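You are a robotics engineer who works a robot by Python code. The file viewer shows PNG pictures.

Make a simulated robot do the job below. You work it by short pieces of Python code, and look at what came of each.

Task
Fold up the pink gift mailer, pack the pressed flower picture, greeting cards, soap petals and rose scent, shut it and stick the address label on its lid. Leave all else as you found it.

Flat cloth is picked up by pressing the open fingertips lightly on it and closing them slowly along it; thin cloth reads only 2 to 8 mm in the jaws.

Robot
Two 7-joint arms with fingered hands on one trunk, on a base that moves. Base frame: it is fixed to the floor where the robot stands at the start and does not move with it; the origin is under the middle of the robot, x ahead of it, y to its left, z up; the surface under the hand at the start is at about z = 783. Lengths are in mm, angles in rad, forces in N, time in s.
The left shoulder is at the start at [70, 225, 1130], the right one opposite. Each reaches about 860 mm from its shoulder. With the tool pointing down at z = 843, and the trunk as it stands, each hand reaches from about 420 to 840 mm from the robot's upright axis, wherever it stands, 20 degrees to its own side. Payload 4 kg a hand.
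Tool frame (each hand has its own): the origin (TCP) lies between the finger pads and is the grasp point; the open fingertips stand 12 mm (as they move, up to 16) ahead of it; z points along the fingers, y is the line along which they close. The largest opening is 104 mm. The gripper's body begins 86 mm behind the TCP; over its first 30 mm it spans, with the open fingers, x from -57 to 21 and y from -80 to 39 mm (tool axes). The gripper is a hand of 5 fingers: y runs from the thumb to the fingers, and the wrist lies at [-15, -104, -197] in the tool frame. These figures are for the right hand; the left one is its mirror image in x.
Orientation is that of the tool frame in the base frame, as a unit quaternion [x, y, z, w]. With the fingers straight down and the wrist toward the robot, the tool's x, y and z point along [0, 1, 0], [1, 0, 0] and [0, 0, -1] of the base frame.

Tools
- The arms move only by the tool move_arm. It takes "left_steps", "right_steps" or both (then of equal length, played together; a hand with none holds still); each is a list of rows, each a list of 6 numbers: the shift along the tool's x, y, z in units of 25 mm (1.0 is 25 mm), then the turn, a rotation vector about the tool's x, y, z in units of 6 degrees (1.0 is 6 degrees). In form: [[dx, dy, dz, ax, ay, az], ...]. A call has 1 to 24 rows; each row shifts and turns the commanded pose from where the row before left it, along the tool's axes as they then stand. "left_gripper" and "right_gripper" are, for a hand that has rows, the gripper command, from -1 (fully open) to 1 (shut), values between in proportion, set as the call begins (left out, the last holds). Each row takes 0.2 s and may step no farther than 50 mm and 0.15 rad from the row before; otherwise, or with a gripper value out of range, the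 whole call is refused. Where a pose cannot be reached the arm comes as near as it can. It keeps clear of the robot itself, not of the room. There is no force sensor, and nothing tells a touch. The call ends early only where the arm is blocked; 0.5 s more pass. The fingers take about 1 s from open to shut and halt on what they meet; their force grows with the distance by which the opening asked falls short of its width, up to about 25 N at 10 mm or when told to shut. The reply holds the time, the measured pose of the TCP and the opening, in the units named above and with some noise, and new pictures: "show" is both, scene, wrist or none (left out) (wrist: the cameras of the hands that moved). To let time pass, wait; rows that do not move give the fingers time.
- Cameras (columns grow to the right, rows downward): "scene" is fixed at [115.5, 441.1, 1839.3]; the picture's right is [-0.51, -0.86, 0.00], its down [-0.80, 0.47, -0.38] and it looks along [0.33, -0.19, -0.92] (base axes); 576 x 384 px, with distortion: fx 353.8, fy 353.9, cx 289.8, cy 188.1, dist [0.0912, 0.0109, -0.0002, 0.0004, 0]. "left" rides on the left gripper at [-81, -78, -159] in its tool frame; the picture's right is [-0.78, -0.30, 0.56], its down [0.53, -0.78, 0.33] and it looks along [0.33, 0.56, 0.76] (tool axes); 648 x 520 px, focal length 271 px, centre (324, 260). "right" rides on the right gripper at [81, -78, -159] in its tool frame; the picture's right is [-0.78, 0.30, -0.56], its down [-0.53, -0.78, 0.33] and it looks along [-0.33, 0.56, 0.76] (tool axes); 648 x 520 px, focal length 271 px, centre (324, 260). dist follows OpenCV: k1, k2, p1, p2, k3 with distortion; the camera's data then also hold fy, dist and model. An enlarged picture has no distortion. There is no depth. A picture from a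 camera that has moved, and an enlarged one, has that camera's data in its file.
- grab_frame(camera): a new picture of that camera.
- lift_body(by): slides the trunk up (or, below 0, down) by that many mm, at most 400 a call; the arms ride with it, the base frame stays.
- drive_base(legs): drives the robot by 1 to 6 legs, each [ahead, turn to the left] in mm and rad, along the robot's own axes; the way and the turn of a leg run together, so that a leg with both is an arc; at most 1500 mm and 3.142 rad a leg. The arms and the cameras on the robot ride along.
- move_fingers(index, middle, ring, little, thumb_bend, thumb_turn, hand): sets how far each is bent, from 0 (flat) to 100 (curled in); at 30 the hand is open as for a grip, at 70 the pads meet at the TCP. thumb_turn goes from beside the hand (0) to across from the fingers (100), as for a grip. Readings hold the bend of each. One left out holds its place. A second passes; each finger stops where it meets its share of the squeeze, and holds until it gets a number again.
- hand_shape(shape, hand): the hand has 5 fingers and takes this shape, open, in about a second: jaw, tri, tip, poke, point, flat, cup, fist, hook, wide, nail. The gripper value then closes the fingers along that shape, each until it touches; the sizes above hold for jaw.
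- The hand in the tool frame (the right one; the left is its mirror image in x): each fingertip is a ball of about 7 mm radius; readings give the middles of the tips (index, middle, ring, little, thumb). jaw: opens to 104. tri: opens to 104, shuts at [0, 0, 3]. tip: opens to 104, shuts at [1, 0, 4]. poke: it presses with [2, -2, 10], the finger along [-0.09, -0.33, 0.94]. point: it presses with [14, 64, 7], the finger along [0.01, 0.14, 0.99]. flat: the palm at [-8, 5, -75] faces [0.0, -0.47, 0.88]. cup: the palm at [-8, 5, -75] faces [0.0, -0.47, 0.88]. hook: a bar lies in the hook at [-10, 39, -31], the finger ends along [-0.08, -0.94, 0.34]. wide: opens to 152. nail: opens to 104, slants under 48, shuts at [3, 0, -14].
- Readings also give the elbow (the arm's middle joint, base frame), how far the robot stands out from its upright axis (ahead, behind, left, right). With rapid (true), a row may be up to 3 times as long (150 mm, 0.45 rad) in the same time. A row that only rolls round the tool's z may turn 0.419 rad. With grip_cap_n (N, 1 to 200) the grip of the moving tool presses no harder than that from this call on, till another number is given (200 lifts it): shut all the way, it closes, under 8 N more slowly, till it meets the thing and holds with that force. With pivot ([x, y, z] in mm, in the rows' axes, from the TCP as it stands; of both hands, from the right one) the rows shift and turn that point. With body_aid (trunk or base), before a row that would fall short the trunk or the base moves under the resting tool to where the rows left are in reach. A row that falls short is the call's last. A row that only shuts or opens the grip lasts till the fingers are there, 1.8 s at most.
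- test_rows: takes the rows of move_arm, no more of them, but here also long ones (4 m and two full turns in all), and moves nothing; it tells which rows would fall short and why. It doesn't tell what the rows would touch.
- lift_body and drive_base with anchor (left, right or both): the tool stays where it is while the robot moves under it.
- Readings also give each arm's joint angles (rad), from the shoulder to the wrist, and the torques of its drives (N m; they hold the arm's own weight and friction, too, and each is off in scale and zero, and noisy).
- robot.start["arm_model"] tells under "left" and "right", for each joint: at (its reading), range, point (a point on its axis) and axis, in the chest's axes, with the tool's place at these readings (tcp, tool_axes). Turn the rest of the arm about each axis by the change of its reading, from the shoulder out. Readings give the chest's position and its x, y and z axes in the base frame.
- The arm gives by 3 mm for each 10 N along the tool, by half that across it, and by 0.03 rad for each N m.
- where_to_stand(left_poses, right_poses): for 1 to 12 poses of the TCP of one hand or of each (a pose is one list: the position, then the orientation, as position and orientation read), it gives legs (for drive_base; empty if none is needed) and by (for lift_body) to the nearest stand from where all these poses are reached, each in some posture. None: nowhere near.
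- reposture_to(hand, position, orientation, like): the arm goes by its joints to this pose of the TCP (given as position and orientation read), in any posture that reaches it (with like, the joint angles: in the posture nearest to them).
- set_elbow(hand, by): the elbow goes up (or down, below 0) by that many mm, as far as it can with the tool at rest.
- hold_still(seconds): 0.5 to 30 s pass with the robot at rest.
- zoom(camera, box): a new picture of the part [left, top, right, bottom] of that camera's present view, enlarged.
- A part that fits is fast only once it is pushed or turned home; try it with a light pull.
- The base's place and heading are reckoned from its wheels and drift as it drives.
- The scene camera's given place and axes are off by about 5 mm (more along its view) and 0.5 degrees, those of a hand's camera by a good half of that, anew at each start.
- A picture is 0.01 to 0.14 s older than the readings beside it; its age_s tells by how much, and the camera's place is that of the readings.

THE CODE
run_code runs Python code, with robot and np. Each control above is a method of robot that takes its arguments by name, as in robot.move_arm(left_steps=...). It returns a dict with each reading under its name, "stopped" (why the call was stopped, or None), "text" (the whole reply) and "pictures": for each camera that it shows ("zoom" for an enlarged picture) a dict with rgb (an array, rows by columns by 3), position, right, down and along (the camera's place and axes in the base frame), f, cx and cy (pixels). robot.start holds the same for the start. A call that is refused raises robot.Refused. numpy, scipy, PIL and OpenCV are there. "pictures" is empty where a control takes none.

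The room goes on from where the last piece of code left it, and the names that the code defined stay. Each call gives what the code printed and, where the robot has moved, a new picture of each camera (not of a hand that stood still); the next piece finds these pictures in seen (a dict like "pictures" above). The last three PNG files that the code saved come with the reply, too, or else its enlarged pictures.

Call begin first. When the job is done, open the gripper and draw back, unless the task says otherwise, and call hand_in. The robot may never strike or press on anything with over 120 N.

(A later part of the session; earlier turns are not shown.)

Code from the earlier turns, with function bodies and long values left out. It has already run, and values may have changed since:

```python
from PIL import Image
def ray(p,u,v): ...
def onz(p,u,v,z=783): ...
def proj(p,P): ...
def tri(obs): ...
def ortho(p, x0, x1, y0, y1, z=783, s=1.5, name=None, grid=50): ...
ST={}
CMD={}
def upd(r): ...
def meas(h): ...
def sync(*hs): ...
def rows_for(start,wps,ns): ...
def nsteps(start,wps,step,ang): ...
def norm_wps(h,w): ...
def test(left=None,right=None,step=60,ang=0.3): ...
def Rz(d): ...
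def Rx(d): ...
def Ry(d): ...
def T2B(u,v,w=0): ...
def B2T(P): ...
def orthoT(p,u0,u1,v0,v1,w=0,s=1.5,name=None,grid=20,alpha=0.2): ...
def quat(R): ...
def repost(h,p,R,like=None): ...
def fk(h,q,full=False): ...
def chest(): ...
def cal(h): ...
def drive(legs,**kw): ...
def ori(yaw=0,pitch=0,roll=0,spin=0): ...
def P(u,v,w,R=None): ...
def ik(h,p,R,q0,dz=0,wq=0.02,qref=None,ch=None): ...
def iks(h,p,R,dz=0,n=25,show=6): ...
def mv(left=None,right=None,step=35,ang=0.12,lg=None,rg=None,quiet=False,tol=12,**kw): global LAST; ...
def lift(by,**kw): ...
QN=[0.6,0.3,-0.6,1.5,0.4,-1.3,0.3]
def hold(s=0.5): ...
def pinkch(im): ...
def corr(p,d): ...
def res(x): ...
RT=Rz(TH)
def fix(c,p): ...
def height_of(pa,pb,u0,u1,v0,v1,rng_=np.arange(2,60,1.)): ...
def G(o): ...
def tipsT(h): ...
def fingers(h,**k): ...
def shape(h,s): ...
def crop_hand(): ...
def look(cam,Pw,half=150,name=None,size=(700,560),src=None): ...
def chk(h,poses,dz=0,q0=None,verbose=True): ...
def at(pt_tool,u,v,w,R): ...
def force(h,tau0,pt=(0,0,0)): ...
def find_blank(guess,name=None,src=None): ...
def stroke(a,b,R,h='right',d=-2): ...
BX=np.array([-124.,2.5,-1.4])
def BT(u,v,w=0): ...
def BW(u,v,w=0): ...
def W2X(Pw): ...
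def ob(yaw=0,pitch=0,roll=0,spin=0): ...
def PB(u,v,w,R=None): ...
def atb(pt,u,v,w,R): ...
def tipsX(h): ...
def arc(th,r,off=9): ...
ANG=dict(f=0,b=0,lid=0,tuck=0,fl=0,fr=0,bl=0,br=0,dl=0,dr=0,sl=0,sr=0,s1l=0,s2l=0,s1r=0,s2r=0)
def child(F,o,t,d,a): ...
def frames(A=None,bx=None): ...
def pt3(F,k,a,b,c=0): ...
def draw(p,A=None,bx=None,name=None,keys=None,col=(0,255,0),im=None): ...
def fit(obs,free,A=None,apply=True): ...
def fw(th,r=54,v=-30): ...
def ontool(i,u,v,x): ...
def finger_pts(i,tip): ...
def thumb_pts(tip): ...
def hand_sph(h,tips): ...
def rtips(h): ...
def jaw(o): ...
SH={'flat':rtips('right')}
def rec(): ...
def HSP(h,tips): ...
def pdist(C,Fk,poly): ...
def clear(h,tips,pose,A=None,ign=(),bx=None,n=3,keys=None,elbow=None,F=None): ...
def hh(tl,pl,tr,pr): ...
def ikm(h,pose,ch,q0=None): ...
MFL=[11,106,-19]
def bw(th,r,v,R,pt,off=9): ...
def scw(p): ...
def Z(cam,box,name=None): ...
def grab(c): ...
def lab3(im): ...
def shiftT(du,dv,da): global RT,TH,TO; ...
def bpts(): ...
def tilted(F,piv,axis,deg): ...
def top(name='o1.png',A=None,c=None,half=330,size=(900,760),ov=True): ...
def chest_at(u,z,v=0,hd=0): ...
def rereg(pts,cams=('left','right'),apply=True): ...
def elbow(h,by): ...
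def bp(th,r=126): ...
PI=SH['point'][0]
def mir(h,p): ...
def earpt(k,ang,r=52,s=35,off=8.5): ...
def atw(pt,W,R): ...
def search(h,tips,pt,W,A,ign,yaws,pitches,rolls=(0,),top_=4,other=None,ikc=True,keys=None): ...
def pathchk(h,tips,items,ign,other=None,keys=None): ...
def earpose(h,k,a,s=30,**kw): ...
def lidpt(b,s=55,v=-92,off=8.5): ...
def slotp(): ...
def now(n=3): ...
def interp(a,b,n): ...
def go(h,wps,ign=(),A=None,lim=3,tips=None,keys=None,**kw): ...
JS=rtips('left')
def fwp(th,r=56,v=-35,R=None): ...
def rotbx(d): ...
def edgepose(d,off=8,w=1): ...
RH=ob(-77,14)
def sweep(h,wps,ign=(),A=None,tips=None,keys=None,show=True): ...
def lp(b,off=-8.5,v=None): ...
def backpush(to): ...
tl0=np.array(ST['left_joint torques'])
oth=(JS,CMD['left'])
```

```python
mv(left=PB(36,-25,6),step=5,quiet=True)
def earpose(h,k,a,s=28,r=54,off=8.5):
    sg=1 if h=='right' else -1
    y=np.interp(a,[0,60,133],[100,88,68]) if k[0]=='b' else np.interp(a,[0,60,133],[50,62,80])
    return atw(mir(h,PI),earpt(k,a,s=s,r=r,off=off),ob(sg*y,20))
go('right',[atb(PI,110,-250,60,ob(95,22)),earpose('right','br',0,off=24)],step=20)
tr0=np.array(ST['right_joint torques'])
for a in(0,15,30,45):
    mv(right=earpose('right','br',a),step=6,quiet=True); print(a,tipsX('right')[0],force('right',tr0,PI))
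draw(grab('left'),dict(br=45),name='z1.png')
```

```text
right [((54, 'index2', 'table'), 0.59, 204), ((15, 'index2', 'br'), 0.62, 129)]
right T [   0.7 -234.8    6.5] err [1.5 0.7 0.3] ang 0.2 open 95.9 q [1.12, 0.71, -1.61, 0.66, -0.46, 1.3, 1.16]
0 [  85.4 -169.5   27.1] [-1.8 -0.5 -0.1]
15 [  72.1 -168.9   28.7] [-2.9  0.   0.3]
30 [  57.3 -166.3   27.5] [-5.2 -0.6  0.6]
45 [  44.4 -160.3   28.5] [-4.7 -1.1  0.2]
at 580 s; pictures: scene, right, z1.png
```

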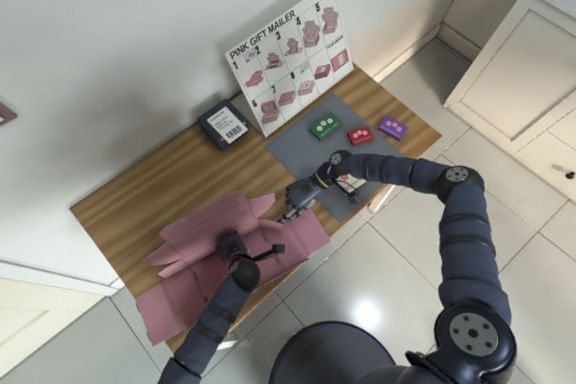

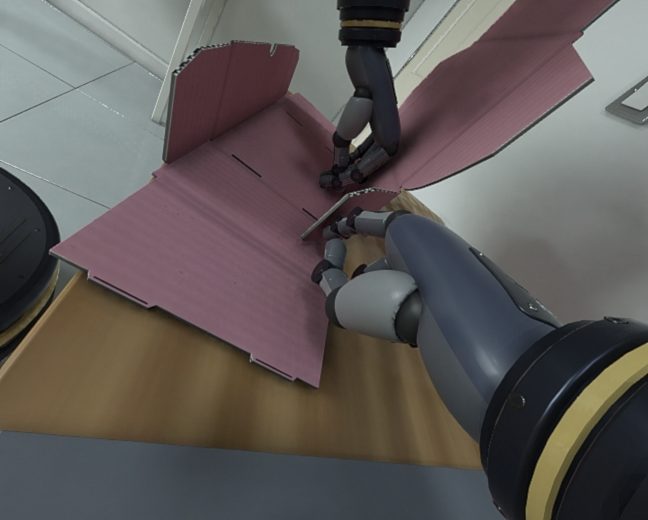

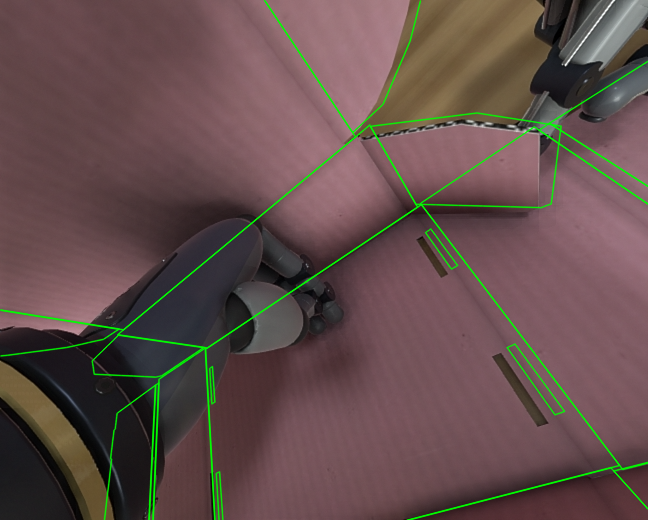

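```python
pl=grab('left'); pr=grab('right')
fit([(pl,432,256,'base',40.5,-112),(pl,520,388,'base',-40.5,-112),(pl,213,472,'base',-25,112),(pl,540,131,'br',73,62),(pl,360,138,'br',0,77.5),(pr,50,252,'s2r',76.5,-71),(pr,319,387,'s2r',76.5,71)],['U','V','Y','b','br'],dict(br=45))
for a in(60,75,90,105,118,130):
    mv(right=earpose('right','br',a),step=6,quiet=True)
print(a,tipsX('right')[0],force('right',tr0,PI)); hold(1)
im1=draw(grab('left'),dict(br=130))
mv(right=[earpose('right','br',a) for a in(110,90,70,55)],step=8); hold(1)
pl=grab('left'); Image.fromarray(np.hstack([im1,draw(pl,dict(br=90))])).save('z1.png')
```

```text
{'U': -76.8, 'V': 18.2, 'Y': -12.6, 'b': 85.5, 'br': 43.4} res [-0.1  0.6 -1.   0.7 -2.4  1.9  2.1  0.5 -1.5 -3.8  2.8  1.5 -4.6  0.5]
130 [ 31.4 -86.8  31.6] [-3.3  1.2 -0.6]
right T [ -72.  -200.4   10.3] err [0.1 0.2 0.3] ang 0.3 open 96.1 q [1.07, 1.06, -1.65, 1.39, -0.45, 0.75, 1.34]
at 591 s; pictures: scene, right, z1.png
```

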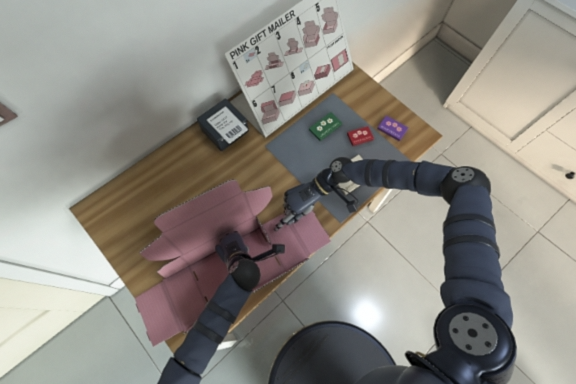

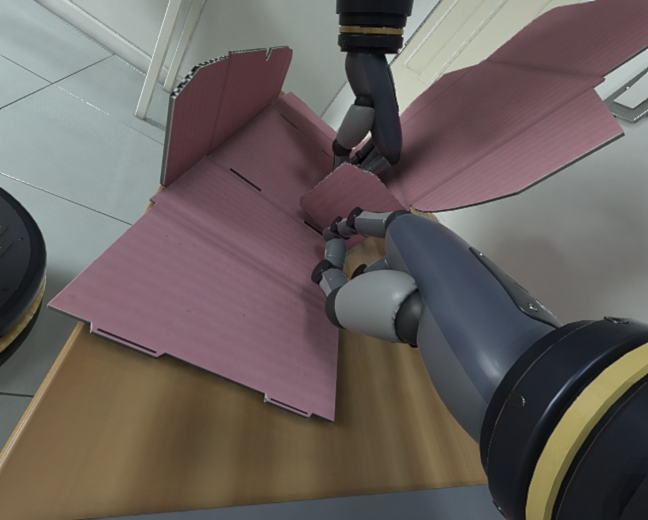

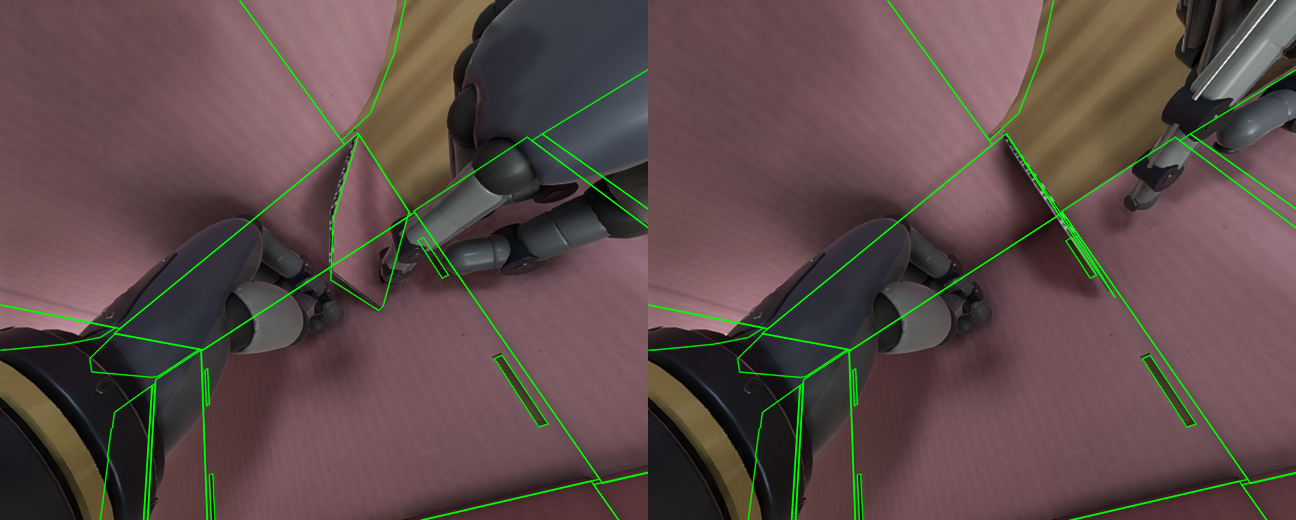

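```python
ANG.update(br=92,b=82)
R4=ob(38,38)
go('right',[atb(PI,20,-250,70,ob(80,22)),atb(PI,-140,-250,90,ob(55,30)),atb(PI,-140,-60,70,R4),fwp(62,v=-50,R=R4)],step=25,lim=0)
def frontpush(to):
    mv(right=[fwp(t,v=-50,R=R4) for t in list(range(75,to,12))+[to]],step=8); hold(1); print(tipsX('right')[0])
    im1=draw(grab('left'),dict(f=to))
    mv(right=[fwp(t,v=-50,R=R4) for t in(115,100,85,68)],step=8,quiet=True); hold(1)
    pl=grab('left'); Image.fromarray(np.hstack([im1,draw(pl,dict(f=88))])).save('z1.png')
    return top(A=dict(f=88),c=BW(0,0,60),half=260)
v=frontpush(133)
```

```text
right [((30, 'index2', 'sr'), 0.92, 120), ((56, 'index2', 'fr'), 0.27, 131), ((37, 'index2', 'f'), 0.16, 102), ((14, 'index2', 'f'), 0.27, 96)]
right T [-234.4  -39.8    5.5] err [-0.1  0.1 -1.8] ang 0.3 open 96.1 q [0.66, 0.86, -1.98, 2.17, 2.08, 1.25, -1.26]
right T [-172.3  -53.7    8.1] err [-2.3  0.6 -0.5] ang 0.7 open 0.0 q [0.76, 0.9, -1.91, 2.09, 2.16, 1.08, -1.19]
[-44.1 -48.3  45.9]
at 603 s; pictures: scene, right, z1.png, o1.png
```

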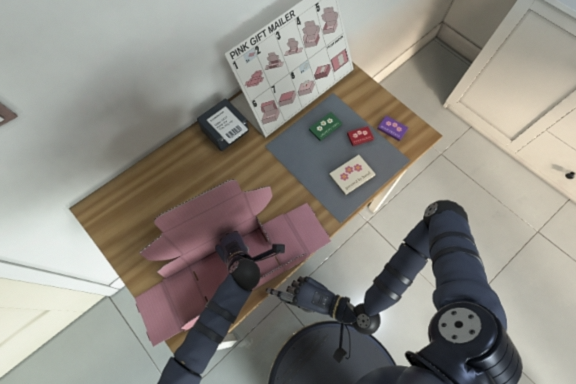

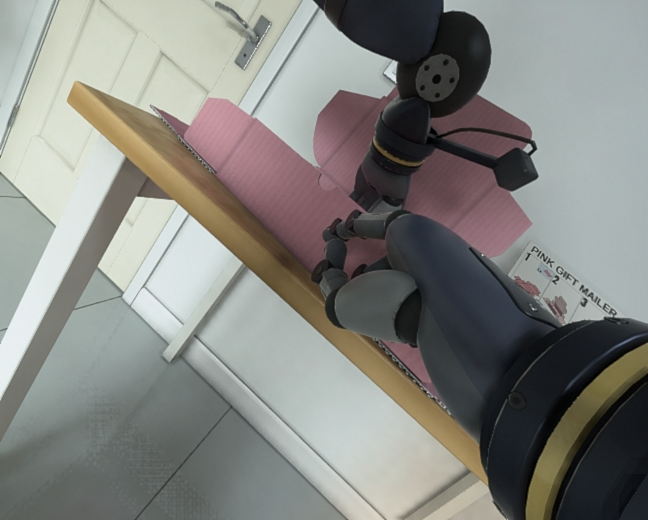

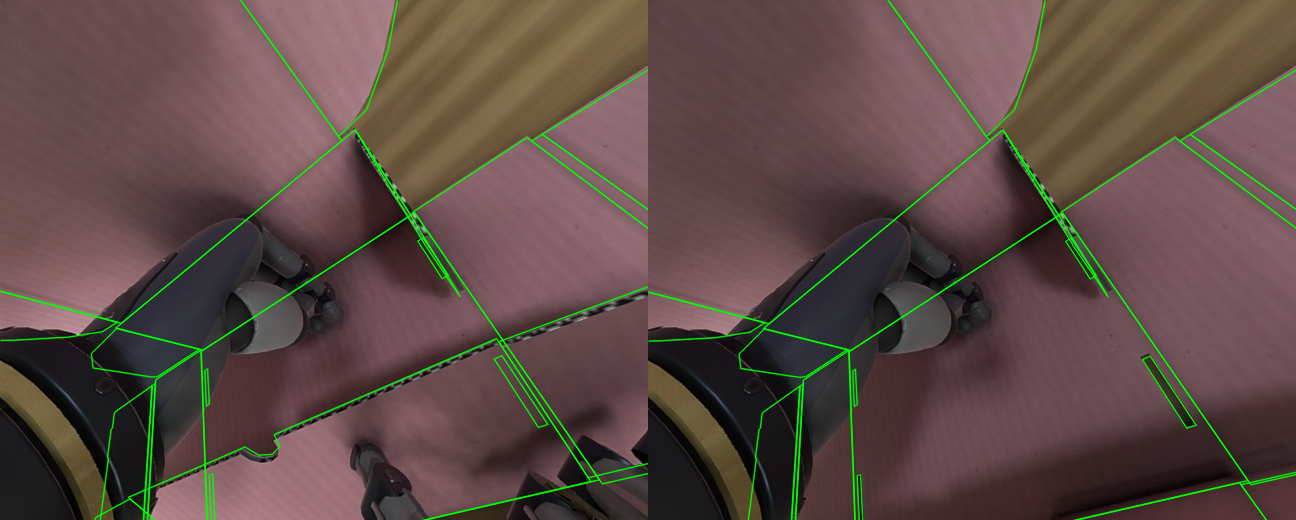

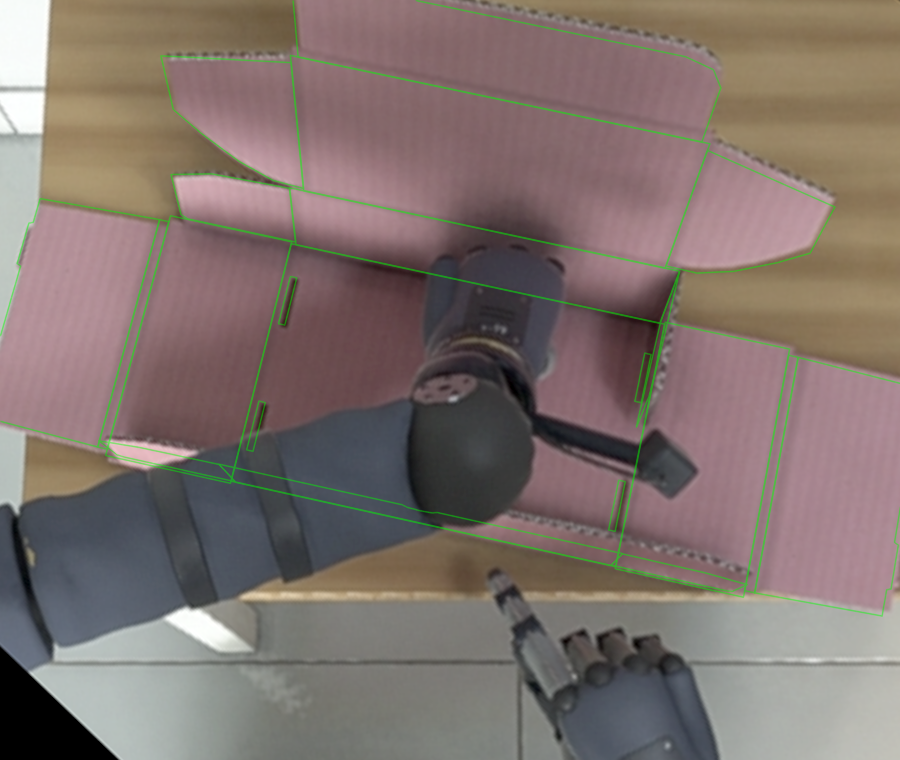

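```python
ANG.update(f=95,b=81)
go('right',[atb(PI,-140,-110,60,R4),atb(PI,-125,-190,45,ob(50,20))],step=25,quiet=True)
mv(left=PB(30,-25,40),step=10,quiet=True); go('left',[PB(-20,-25,130),PB(-68,-25,130)],step=25,quiet=True)
shape('left','tri'); mv(left=(None,None),lg=G(40),quiet=True); hold(1.2); sync('left'); print(rtips('left'))
go('left',[PB(-71,-25,52,ob(0,0))],step=15,lim=0)
mv(left=(None,None),lg=1,quiet=True); hold(0.8); tl0=np.array(ST['left_joint torques']); print(tipsX('left'))
mv(left=PB(-71,-25,47),step=3,quiet=True); print(force('left',tl0))
mv(left=PB(-79,-25,46,ob(0,4)),step=3); print(force('left',tl0),tipsX('left'))
v=top(A=dict(f=86),c=BW(0,0,60),half=260)
```

```text
right [((37, 'index2', 'f'), 0.24, 102), ((44, 'index2', 'fr'), 0.17, 116)]
left [((31, 'middle0', 'b'), 0.44, 164), ((43, 'index2', 'f'), 0.34, 176)]
[[  7.9  26.1   4.2]
 [ -9.1  26.9   3.9]
 [-25.3  -7.5 -55. ]
 [-36.2  -8.5 -61.2]
 [ -0.  -28.7   2.7]]
left [((7, 'ring1', 'f'), 0.38, 140)]
left T [-150.2    9.8   50.9] err [ 1.4  0.5 -1.1] ang 0.3 open 38.5 q [0.99, 0.31, -1.53, 1.96, 0.38, -1.51, 1.36]
[[-66.2 -33.5  47.4]
 [-65.  -13.1  48.1]
 [-76.8  -0.2 113.8]
 [-76.9  11.1 120.2]
 [-76.5 -23.5  49. ]]
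[ 0.4 -3.  -9.4]
left T [-155.8   10.8   50.1] err [ 3.5 -0.2  4.1] ang 0.3 open 0.1 q [0.96, 0.33, -1.56, 2.01, 0.26, -1.51, 1.4]
[-2.9 -1.8 -9.9] [[-70.7 -34.5  45.8]
 [-70.2 -12.7  47.4]
 [-84.1   1.  114.9]
 [-86.   12.8 120.3]
 [-82.9 -23.6  47.5]]
at 617 s; pictures: scene, right, left, o1.png
```

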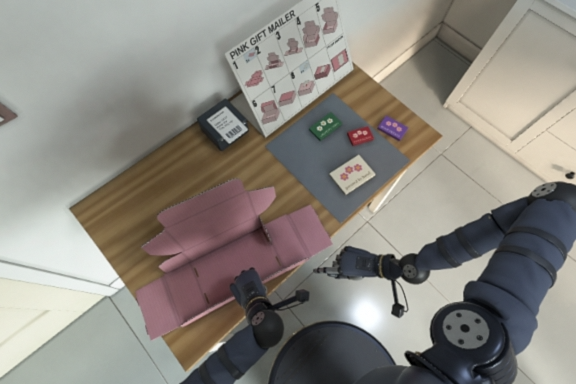

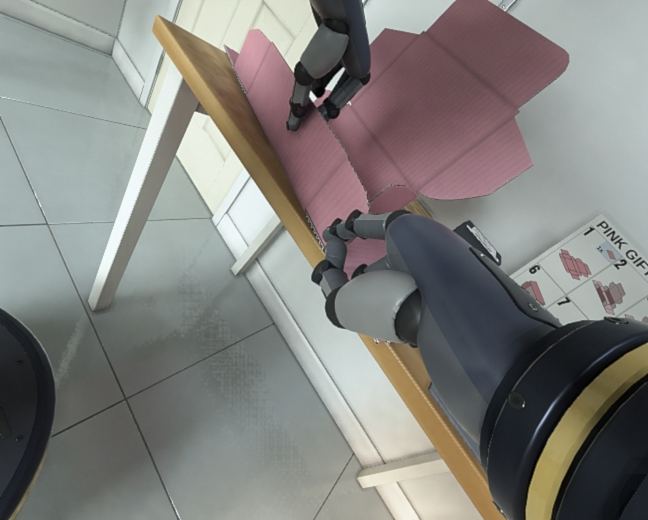

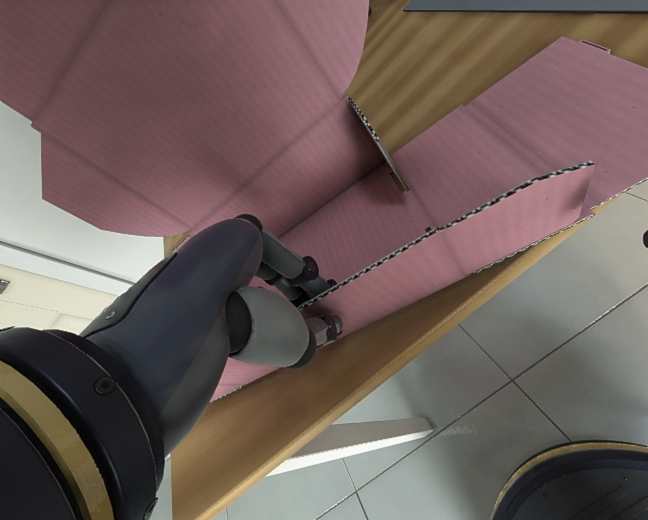

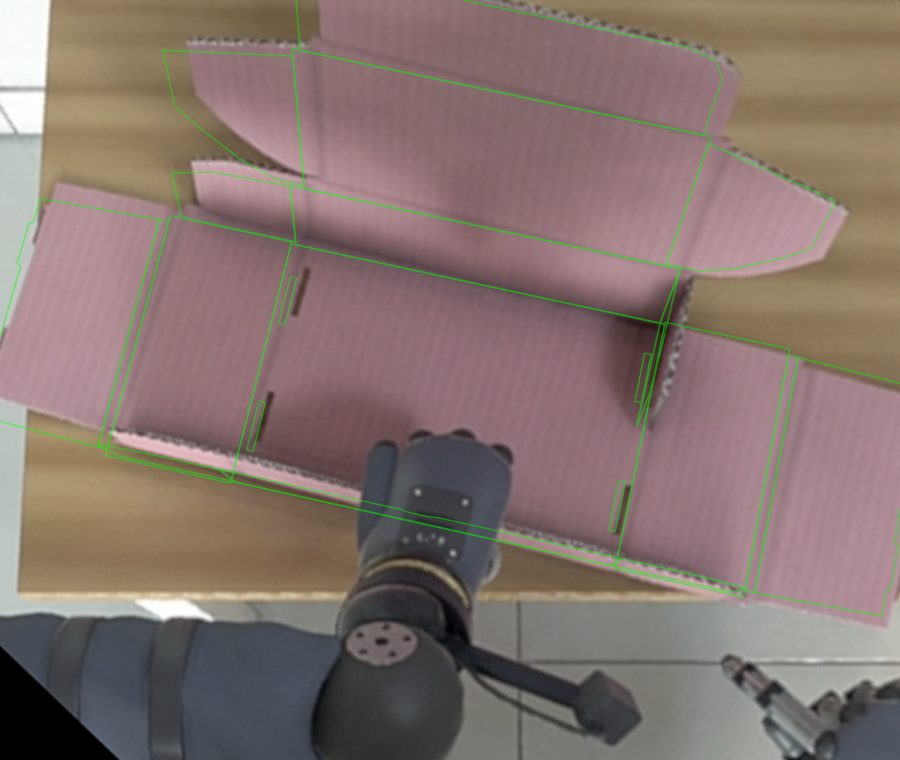

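```python
fit([(v,301,292,'base',40.5,112),(v,265,417,'base',-40.5,112),(v,623,510,'base',-40.5,-112),(v,887,627,'s2r',76.5,-71),(v,57,183,'s2l',76.5,71),(v,848,211,'dr',70.5,122),(v,188,41,'dl',70.5,122),(v,112,431,'fl',73,60.5),(v,747,594,'fr',73,60.5)],['U','V','Y','b','f'])
print(W2X(CMD['left'][0]),W2X(meas('left')[0]))
mv(left=(CMD['left'][0]+RT@Rz(BX[2])@[-3,0,-1],None),step=3,quiet=True)
ANG['f']=86
oth=(rtips('left'),CMD['left'])
pathchk('right',SH['point'],[(earpose('right','fr',a),{'fr':a}) for a in(0,45,90,130)],[('index2','fr'),('index1','fr')],oth)
```

```text
{'U': -75.5, 'V': 11.8, 'Y': -14.5, 'b': 81.2, 'f': 86.2} res [ 0.2  1.   0.6  0.2  0.6 -1.5 -1.3  0.6  0.7  0.3  4.1  0.5 -4.  -1.2 -4.5 -1.2  3.5  0.7]
[-81.  -21.7  46. ] [-77.5 -21.   50.1]
{'fr': 0} ik 0.0 0.25 [(11, 'index0', 'fr'), (21, 'index2', 'sr')] (126, 'index2', 'index2')
{'fr': 45} ik 0.0 0.4 [(21, 'index0', 'fr'), (22, 'index2', 'sr')] (120, 'index2', 'index2')
{'fr': 90} ik 0.0 0.55 [(23, 'index0', 'fr'), (23, 'index2', 'sr')] (95, 'index1', 'index2')
{'fr': 130} ik 0.0 0.64 [(18, 'index0', 'fr'), (23, 'index2', 'base')] (61, 'index2', 'index2')
at 618 s; pictures: scene
```

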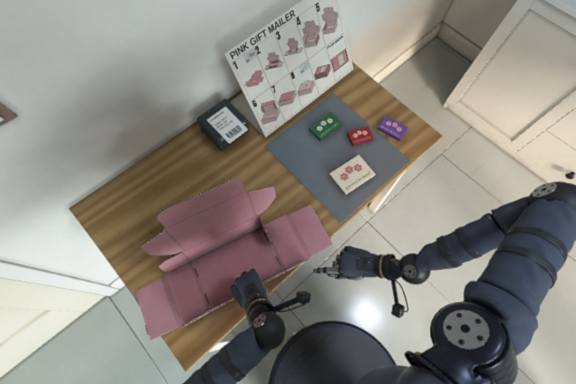

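```python
go('right',[earpose('right','fr',0,off=22)],step=15)
tr0=np.array(ST['right_joint torques'])
for a in(0,15,30,45,60):
    mv(right=earpose('right','fr',a),step=6,quiet=True)
print(a,tipsX('right')[0],force('right',tr0,PI))
draw(grab('left'),dict(fr=60),name='z1.png')
```

```text
right [((14, 'index2', 'fr'), 0.23, 127)]
right T [-254.7 -173.1    3.8] err [ 0.6 -0.5 -1.6] ang 0.2 open 0.0 q [0.88, 1.4, -2.03, 2.28, 2.19, 0.58, -1.21]
60 [ -35.8 -148.2   30.3] [ 9.8  4.  -3.7]
at 625 s; pictures: scene, right, z1.png
```

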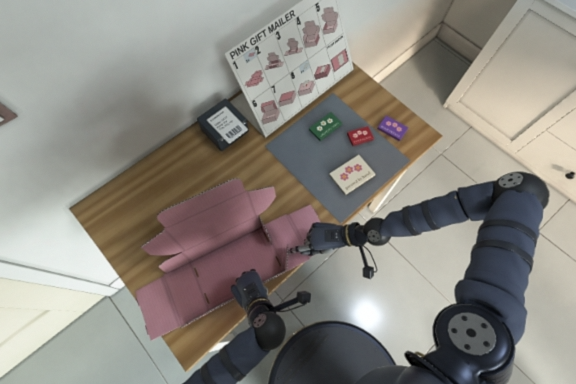

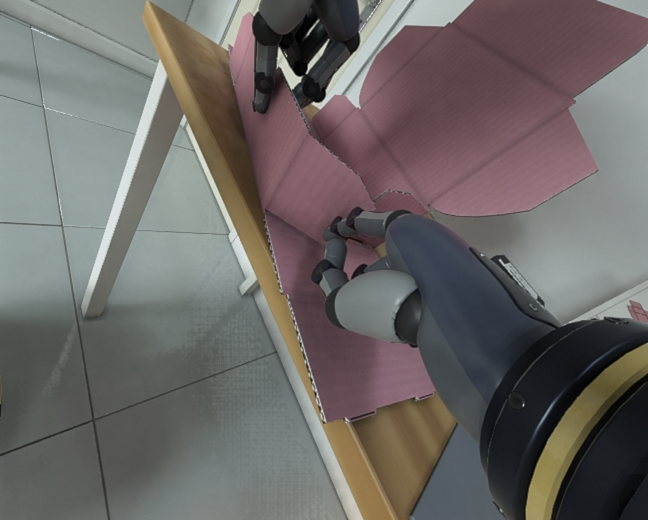

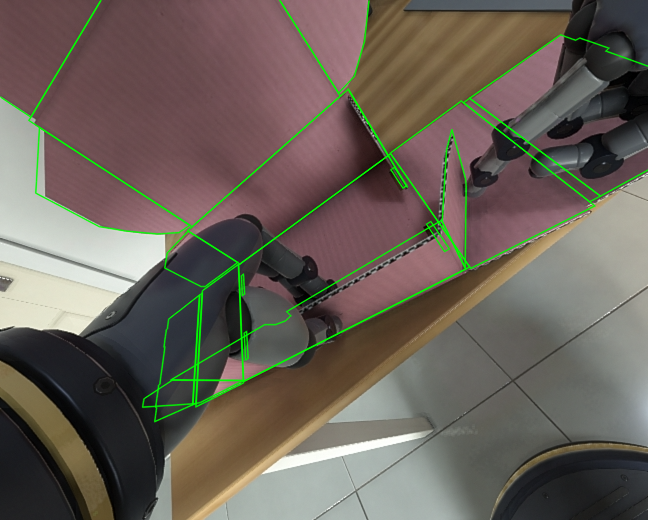

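```python
for a in(75,90,105,118,129):
    mv(right=earpose('right','fr',a),step=6,quiet=True)
print(a,tipsX('right')[0]); hold(1)
im1=draw(grab('left'),dict(fr=129))
mv(right=[earpose('right','fr',a) for a in(110,90,70,55)],step=8); hold(1)
pl=grab('left'); Image.fromarray(np.hstack([im1,draw(pl,dict(fr=90))])).save('z1.png')
vv=look('left',BW(0,-115,40),110,'z2.png')
```

```text
129 [-31.2 -89.1  29.8]
right T [-182.3 -180.5    7.5] err [ 0.4 -1.4 -2.2] ang 0.2 open 96.0 q [-0.02, 1.28, -0.72, 2.07, 0.92, -0.13, -0.03]
at 634 s; pictures: scene, right, z1.png, z2.png
```

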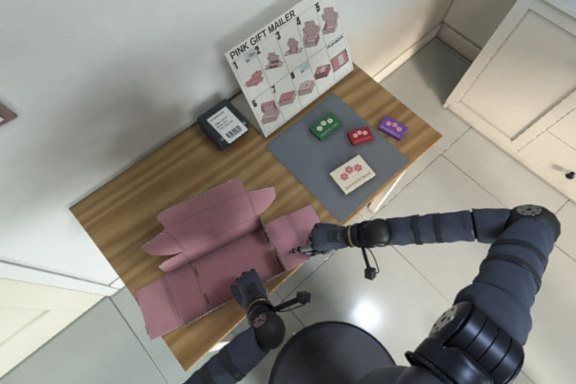

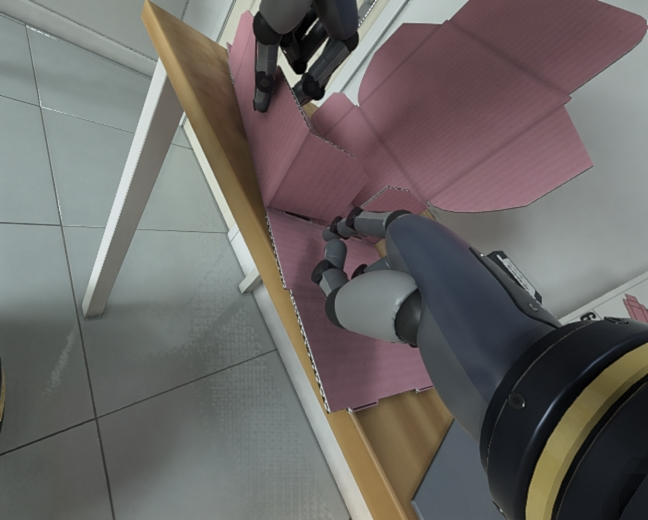

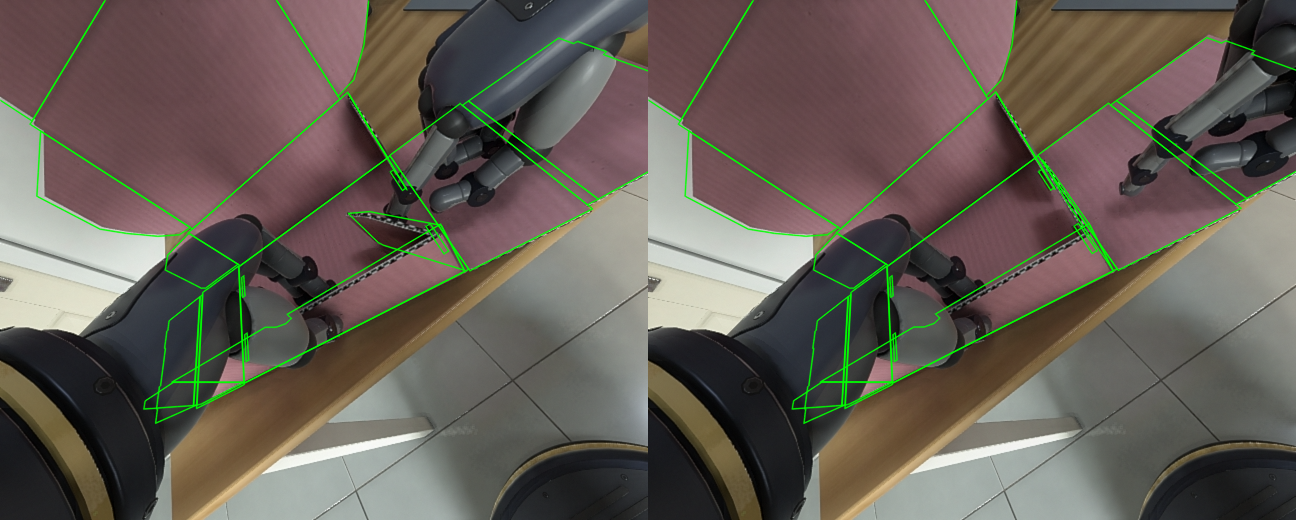

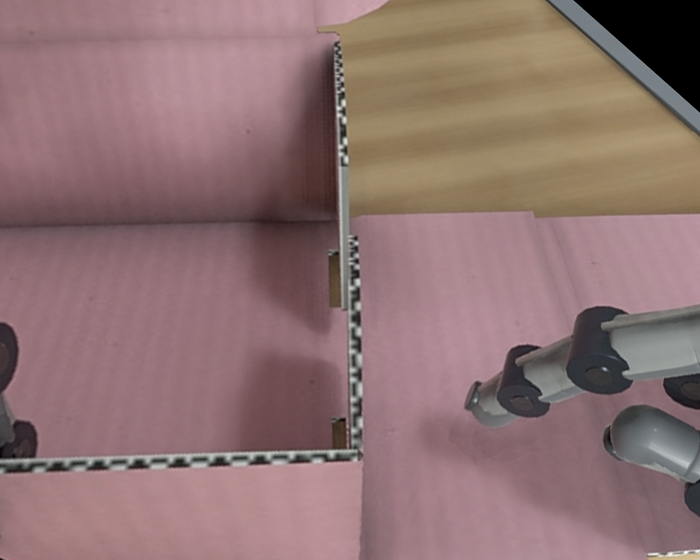

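```python
ANG.update(fr=90,br=91,f=84)
go('right',[atb(PI,-40,-270,80,ob(60,20)),P(-130,-380,150,ori(30,15))],step=25,quiet=True)
pL,RL=meas('left'); 
mv(left=(pL+RT@Rz(BX[2])@[3,0,2],CMD['left'][1]),step=3,quiet=True); print(force('left',tl0))
tg=P(-168,40,B2T(CMD['left'][0])[2]+2,ori(14,4)); print(ikm('left',tg,chest())[0])
mv(left=tg,step=5,ang=0.03); hold()
v=top(c=T2B(-80,40,60),half=330,ov=False)
```

```text
right [((30, 'index2', 'sr'), 0.43, 134), ((81, 'index2', 's2r'), 0.46, 222)]
[ 0.8 -2.2 -2. ]
0.27463944802823753
left T [-168.1   37.4   53.1] err [-0.1 -2.6  0.2] ang 0.2 open 0.1 q [0.86, 0.24, -1.5, 2.0, 0.17, -1.9, 1.69]
at 643 s; pictures: scene, right, left, o1.png
```

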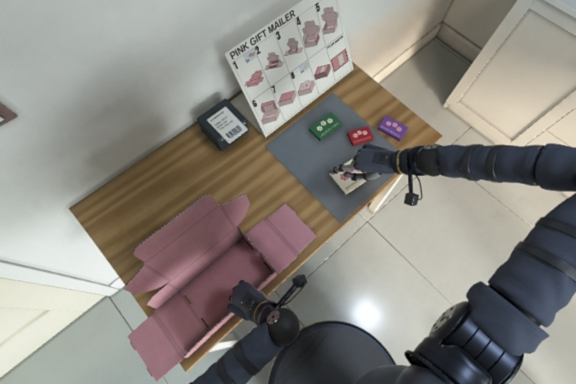

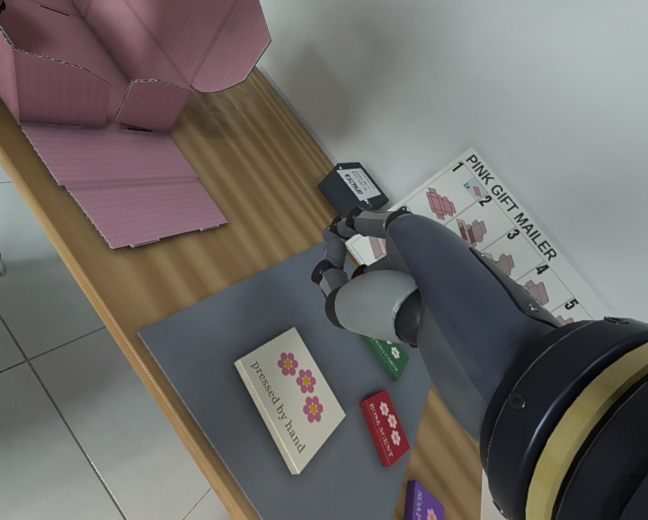

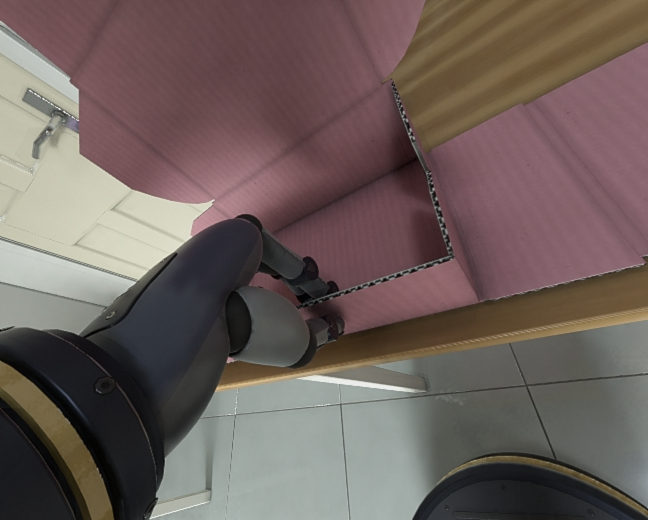

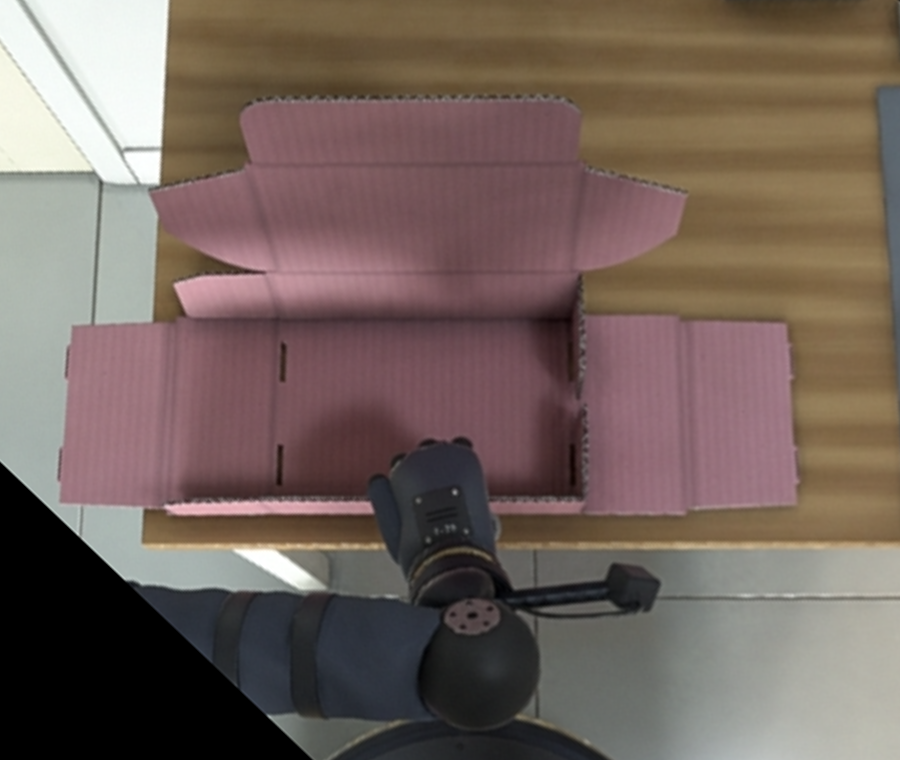

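```python
w_=B2T(CMD['left'][0])[2]
mv(left=P(-166,10,w_,ori(17,4)),step=5,ang=0.03,quiet=True)
mv(left=P(-166,10,w_-2,ori(11,4)),step=5,ang=0.03,quiet=True)
mv(left=(None,None),lg=G(40),quiet=True); hold(0.8)
mv(left=P(-170,10,130,ori(8,4)),step=15,quiet=True)
mv(left=P(-200,300,170,ori(-30,15)),step=30,quiet=True)
v=top(c=T2B(-80,40,60),half=330,ov=False)
```

```text
STOPPED None [('left', array([-183.8,  155.9,  151.9]), array([-200.,  300.,  170.]), [1.09, 0.86, -1.45, 2.51, 0.39, -1.49, 1.37])]
Traceback (most recent call last):
  File "code104", line 7, in <module>
    mv(left=P(-200,300,170,ori(-30,15)),step=30,quiet=True)
    ~~^^^^^^^^^^^^^^^^^^^^^^^^^^^^^^^^^^^^^^^^^^^^^^^^^^^^^
  File "code14", line 20, in mv
    print('STOPPED',r['stopped'],[ (h,B2T(meas(h)[0]),B2T(CMD[h][0]),np.round(ST[h+'_joint angles'],2).tolist()) for h in W]); sync(*W.keys()); raise RuntimeError('stopped')
                                                                                                                                                ^^^^^^^^^^^^^^^^^^^^^^^^^^^^^
RuntimeError: stopped
at 651 s; pictures: scene, left
```

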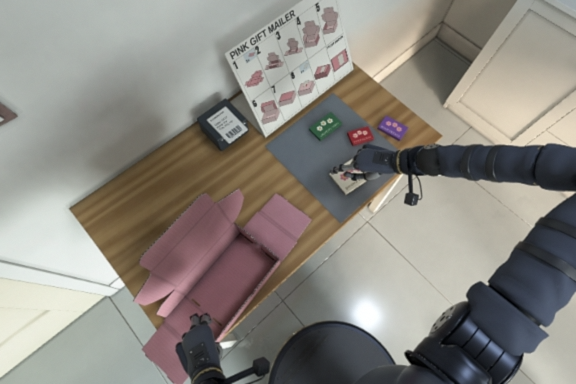

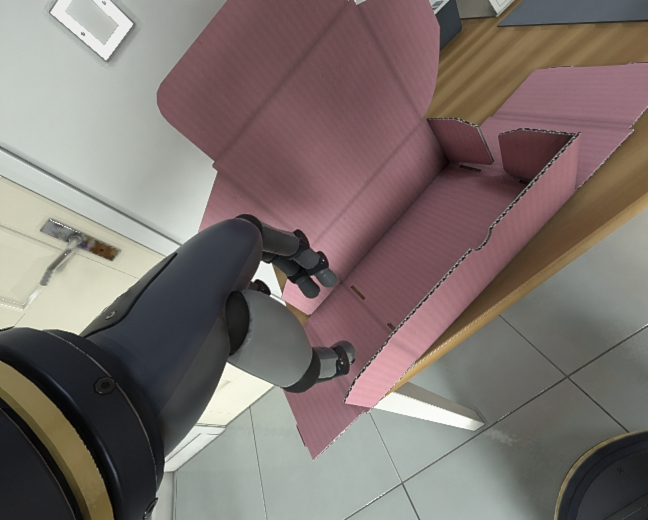

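```python
lift(40,anchor='both'); hold(); sync()
mv(left=[P(-170,200,150,ori(-35,10)),P(-150,380,140,ori(-55,20))],step=25)
v=top(c=T2B(-80,40,60),half=330,ov=False)
```

```text
chest [-196.1, 383.0, 1229.4] None
left T [-151.2  380.8  139.6] err [-1.2  0.8 -0.4] ang 0.2 open 39.9 q [1.12, 1.5, -1.6, 1.82, 2.62, -0.57, -1.54]
at 656 s; pictures: scene, left, o1.png
```

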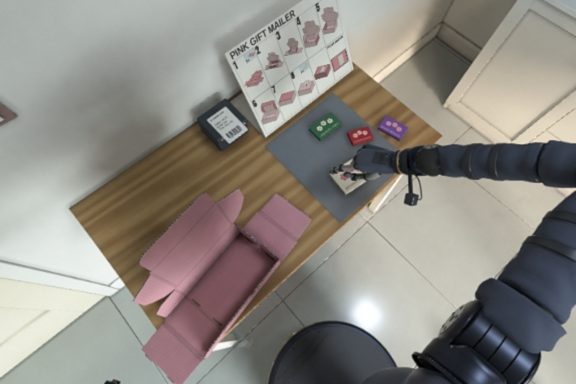

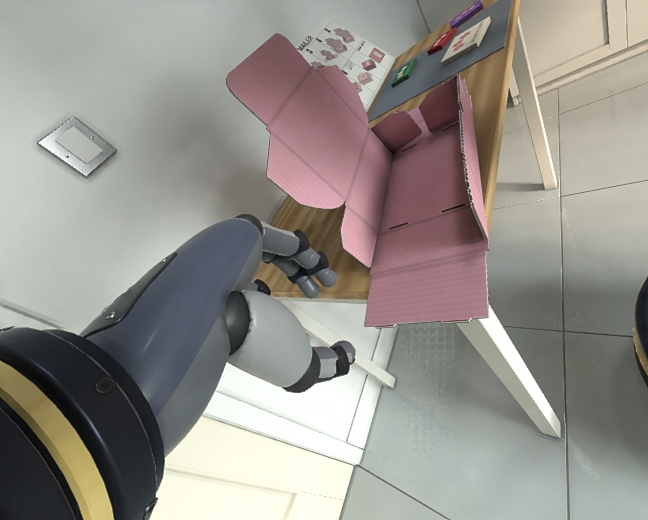

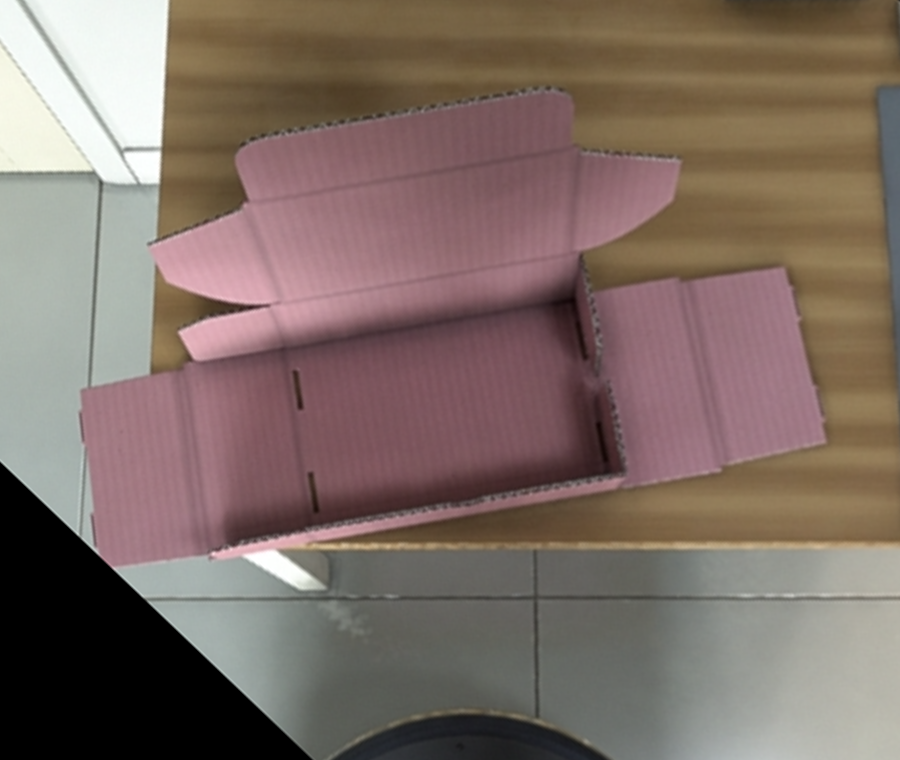

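```python
BX[:]=[-90,40,10]
fit([(v,298,390,'base',40.5,112),(v,314,493,'base',-40.5,112),(v,602,443,'base',-40.5,-112),(v,826,443,'s2r',76.5,-71),(v,784,267,'s2r',76.5,71),(v,81,389,'s2l',76.5,71),(v,681,158,'dr',70.5,122),(v,148,245,'dl',70.5,122),(v,211,557,'fl',73,60.5),(v,624,475,'f',77.5,-115.5),(v,178,331,'bl',73,62)],['U','V','Y','b','f'])
shape('right','jaw'); mv(right=(None,None),rg=G(6),quiet=True); shape('left','point'); hold(1.5); sync(); print(rtips('right'))
def brace_u(h,v_,b):
    for uu in np.arange(50,20,-1.):
        if clear(h,rtips(h),PB(uu,v_,13,ob(0,0)),dict(b=b),keys=['b','lid'],ign=[('','table')],n=1)[0][0]>=0: return uu
ub=brace_u('right',25,86); print(ub)
go('right',[PB(-60,-150,170,ob(10,5)),PB(-15,25,140,ob(0,0)),PB(ub-10,25,40),PB(ub,25,22)],step=25,lim=0); hold(); sync('right'); tr0=np.array(ST['right_joint torques'])
mv(right=PB(ub,25,7.5),step=5); print(force('right',tr0))
pathchk('left',SH['point'],[(earpose('left','bl',a),{'bl':a}) for a in(0,45,90,130)],[('index2','bl'),('index1','bl')],(rtips('right'),CMD['right']))
draw(grab('right'),name='z1.png')
```

```text
{'U': -95.4, 'V': 41.4, 'Y': 10.0, 'b': 81.1, 'f': 87.0} res [ 0.6  1.   0.5 -0.1  0.4 -1.3 -1.3 -0.7 -1.3  0.4  0.4  1.6  3.4 -0.4 -2.9 -0.5 -3.3 -3.1  4.3  2.  -1.   1. ]
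[[  6.6  10.2   3.7]
 [-10.9  10.5   4.5]
 [-28.8  11.4  -0.6]
 [-43.3  11.8 -12.2]
 [ -0.1 -10.5   3.2]]
34.0
right [((86, 'index2', 'fr'), 0.02, 412), ((70, 'thumb2', 'f'), -302.43, 223), ((17, 'middle0', 'b'), -448.95, 167), ((5, 'middle0', 'b'), -478.52, 160)]
Traceback (most recent call last):
  File "code106", line 9, in <module>
    go('right',[PB(-60,-150,170,ob(10,5)),PB(-15,25,140,ob(0,0)),PB(ub-10,25,40),PB(ub,25,22)],step=25,lim=0); hold(); sync('right'); tr0=np.array(ST['right_joint torques'])
    ~~^^^^^^^^^^^^^^^^^^^^^^^^^^^^^^^^^^^^^^^^^^^^^^^^^^^^^^^^^^^^^^^^^^^^^^^^^^^^^^^^^^^^^^^^^^^^^^^^^^^^^^^
  File "code77", line 17, in go
    if sweep(h,wps,ign,A,tips,keys)<lim: raise RuntimeError('too close, not moved')
                                         ^^^^^^^^^^^^^^^^^^^^^^^^^^^^^^^^^^^^^^^^^^
RuntimeError: too close, not moved
at 663 s; pictures: scene, right, left
```

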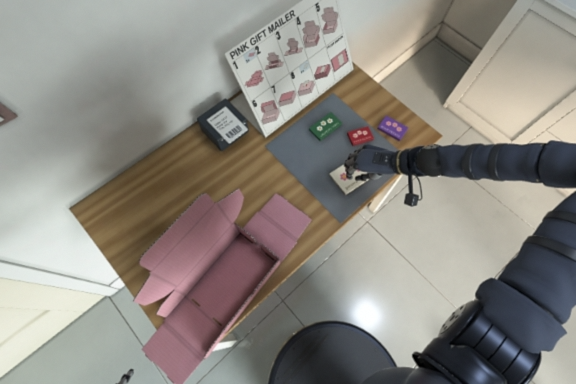

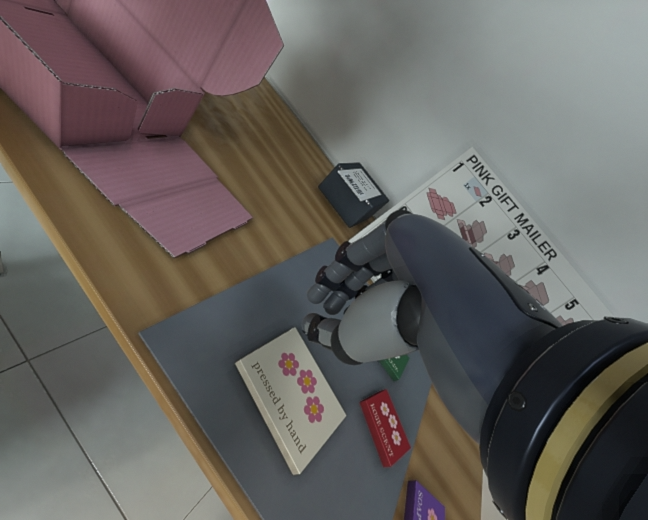

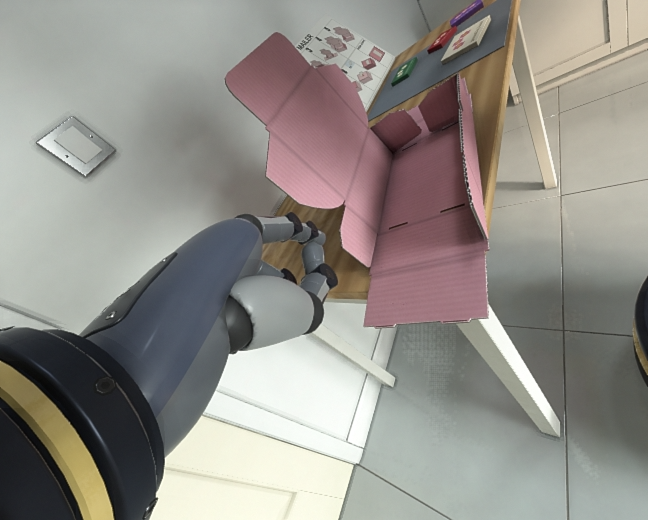

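```python
print(np.round(ST['right_joint angles'],2).tolist(),B2T(ST['right_elbow']),np.round(ST['left_joint angles'],2).tolist())
wps=[PB(-60,-150,170,ob(10,5)),PB(-15,25,140,ob(0,0)),PB(ub-10,25,40),PB(ub,25,22)]
r=test(right=wps)
```

```text
[-0.11, 1.86, -0.64, 1.9, 0.58, 0.24, 0.88] [-475.5 -503.5  533.5] [1.12, 1.5, -1.61, 1.82, 2.62, -0.56, -1.53]
every row is in reach
right fingertips at the last pose, as now bent (base frame): [[313.0, 545.0, 798.0], [320.0, 530.0, 798.0], [327.0, 514.0, 802.0], [334.0, 501.0, 814.0], [296.0, 532.0, 799.0]]
at 663 s; pictures: scene
```

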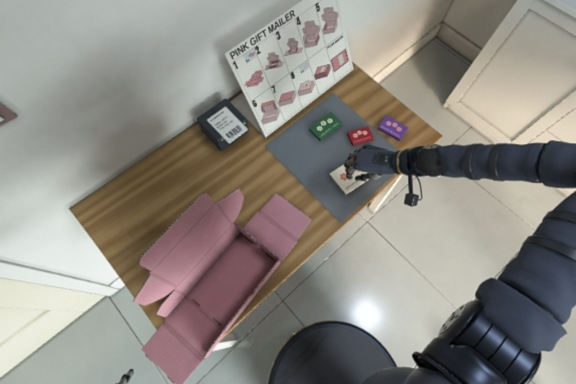

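```python
def reset_arm(h):
    s=1 if h=='left' else -1
    tgt=P(-220,s*540+38,200,ori(s*15,18))
    go(h,tgt,quiet=True); q,e,m,el=ik(h,*tgt,QN,qref=QN)
    repost(h,*tgt,like=q); hold(); sync(h)
reset_arm('right')
go('right',[P(-130,-300,170,ori(15,8)),PB(-50,-130,160,ob(5,5)),PB(-15,25,140,ob(0,0)),PB(ub-10,25,40),PB(ub,25,22)],step=25,lim=0); hold(); sync('right'); tr0=np.array(ST['right_joint torques'])
mv(right=PB(ub,25,7.5),step=5); print(force('right',tr0))
pathchk('left',SH['point'],[(earpose('left','bl',a),{'bl':a}) for a in(0,45,90,130)],[('index2','bl'),('index1','bl')],(rtips('right'),CMD['right']))
draw(grab('right'),name='z1.png')
```

```text
right [((142, 'thumb2', 'table'), 0.33, 691)]
right [284.1 -58.3 980.5] [-0.44, 0.48, 1.02, 2.18, 0.92, -1.23, -0.13] elbow [-129.3, -5.9, 969.9]
right [((157, 'thumb2', 'table'), 0.26, 577), ((72, 'thumb2', 'fr'), 0.18, 383), ((68, 'middle2', 'fr'), 0.24, 223), ((17, 'middle0', 'b'), 0.33, 167), ((5, 'middle0', 'b'), 0.4, 160)]
right T [-65.4  70.1  22.5] err [ 0.9 -1.8  0.5] ang 0.3 open 5.8 q [0.49, 0.15, -0.92, 1.61, 0.01, -1.34, 0.81]
right T [-65.2  72.9  14.5] err [1.1 0.9 7. ] ang 0.4 open 5.8 q [0.48, 0.14, -0.92, 1.59, 0.0, -1.31, 0.82]
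[  1.6   1.6 -13.6]
{'bl': 0} ik 0.0 0.23 [(1, 'index0', 'bl'), (20, 'index2', 'sl')] (124, 'index2', 'index0')
{'bl': 45} ik 0.0 0.22 [(15, 'index0', 'bl'), (24, 'index2', 'sl')] (112, 'index2', 'index0')
{'bl': 90} ik 0.0 0.23 [(23, 'index0', 'bl'), (28, 'index2', 'base')] (81, 'index2', 'index1')
{'bl': 130} ik 0.0 0.21 [(25, 'index0', 'bl'), (26, 'little0', 'dl')] (44, 'index2', 'index1')
at 679 s; pictures: scene, right, z1.png
```

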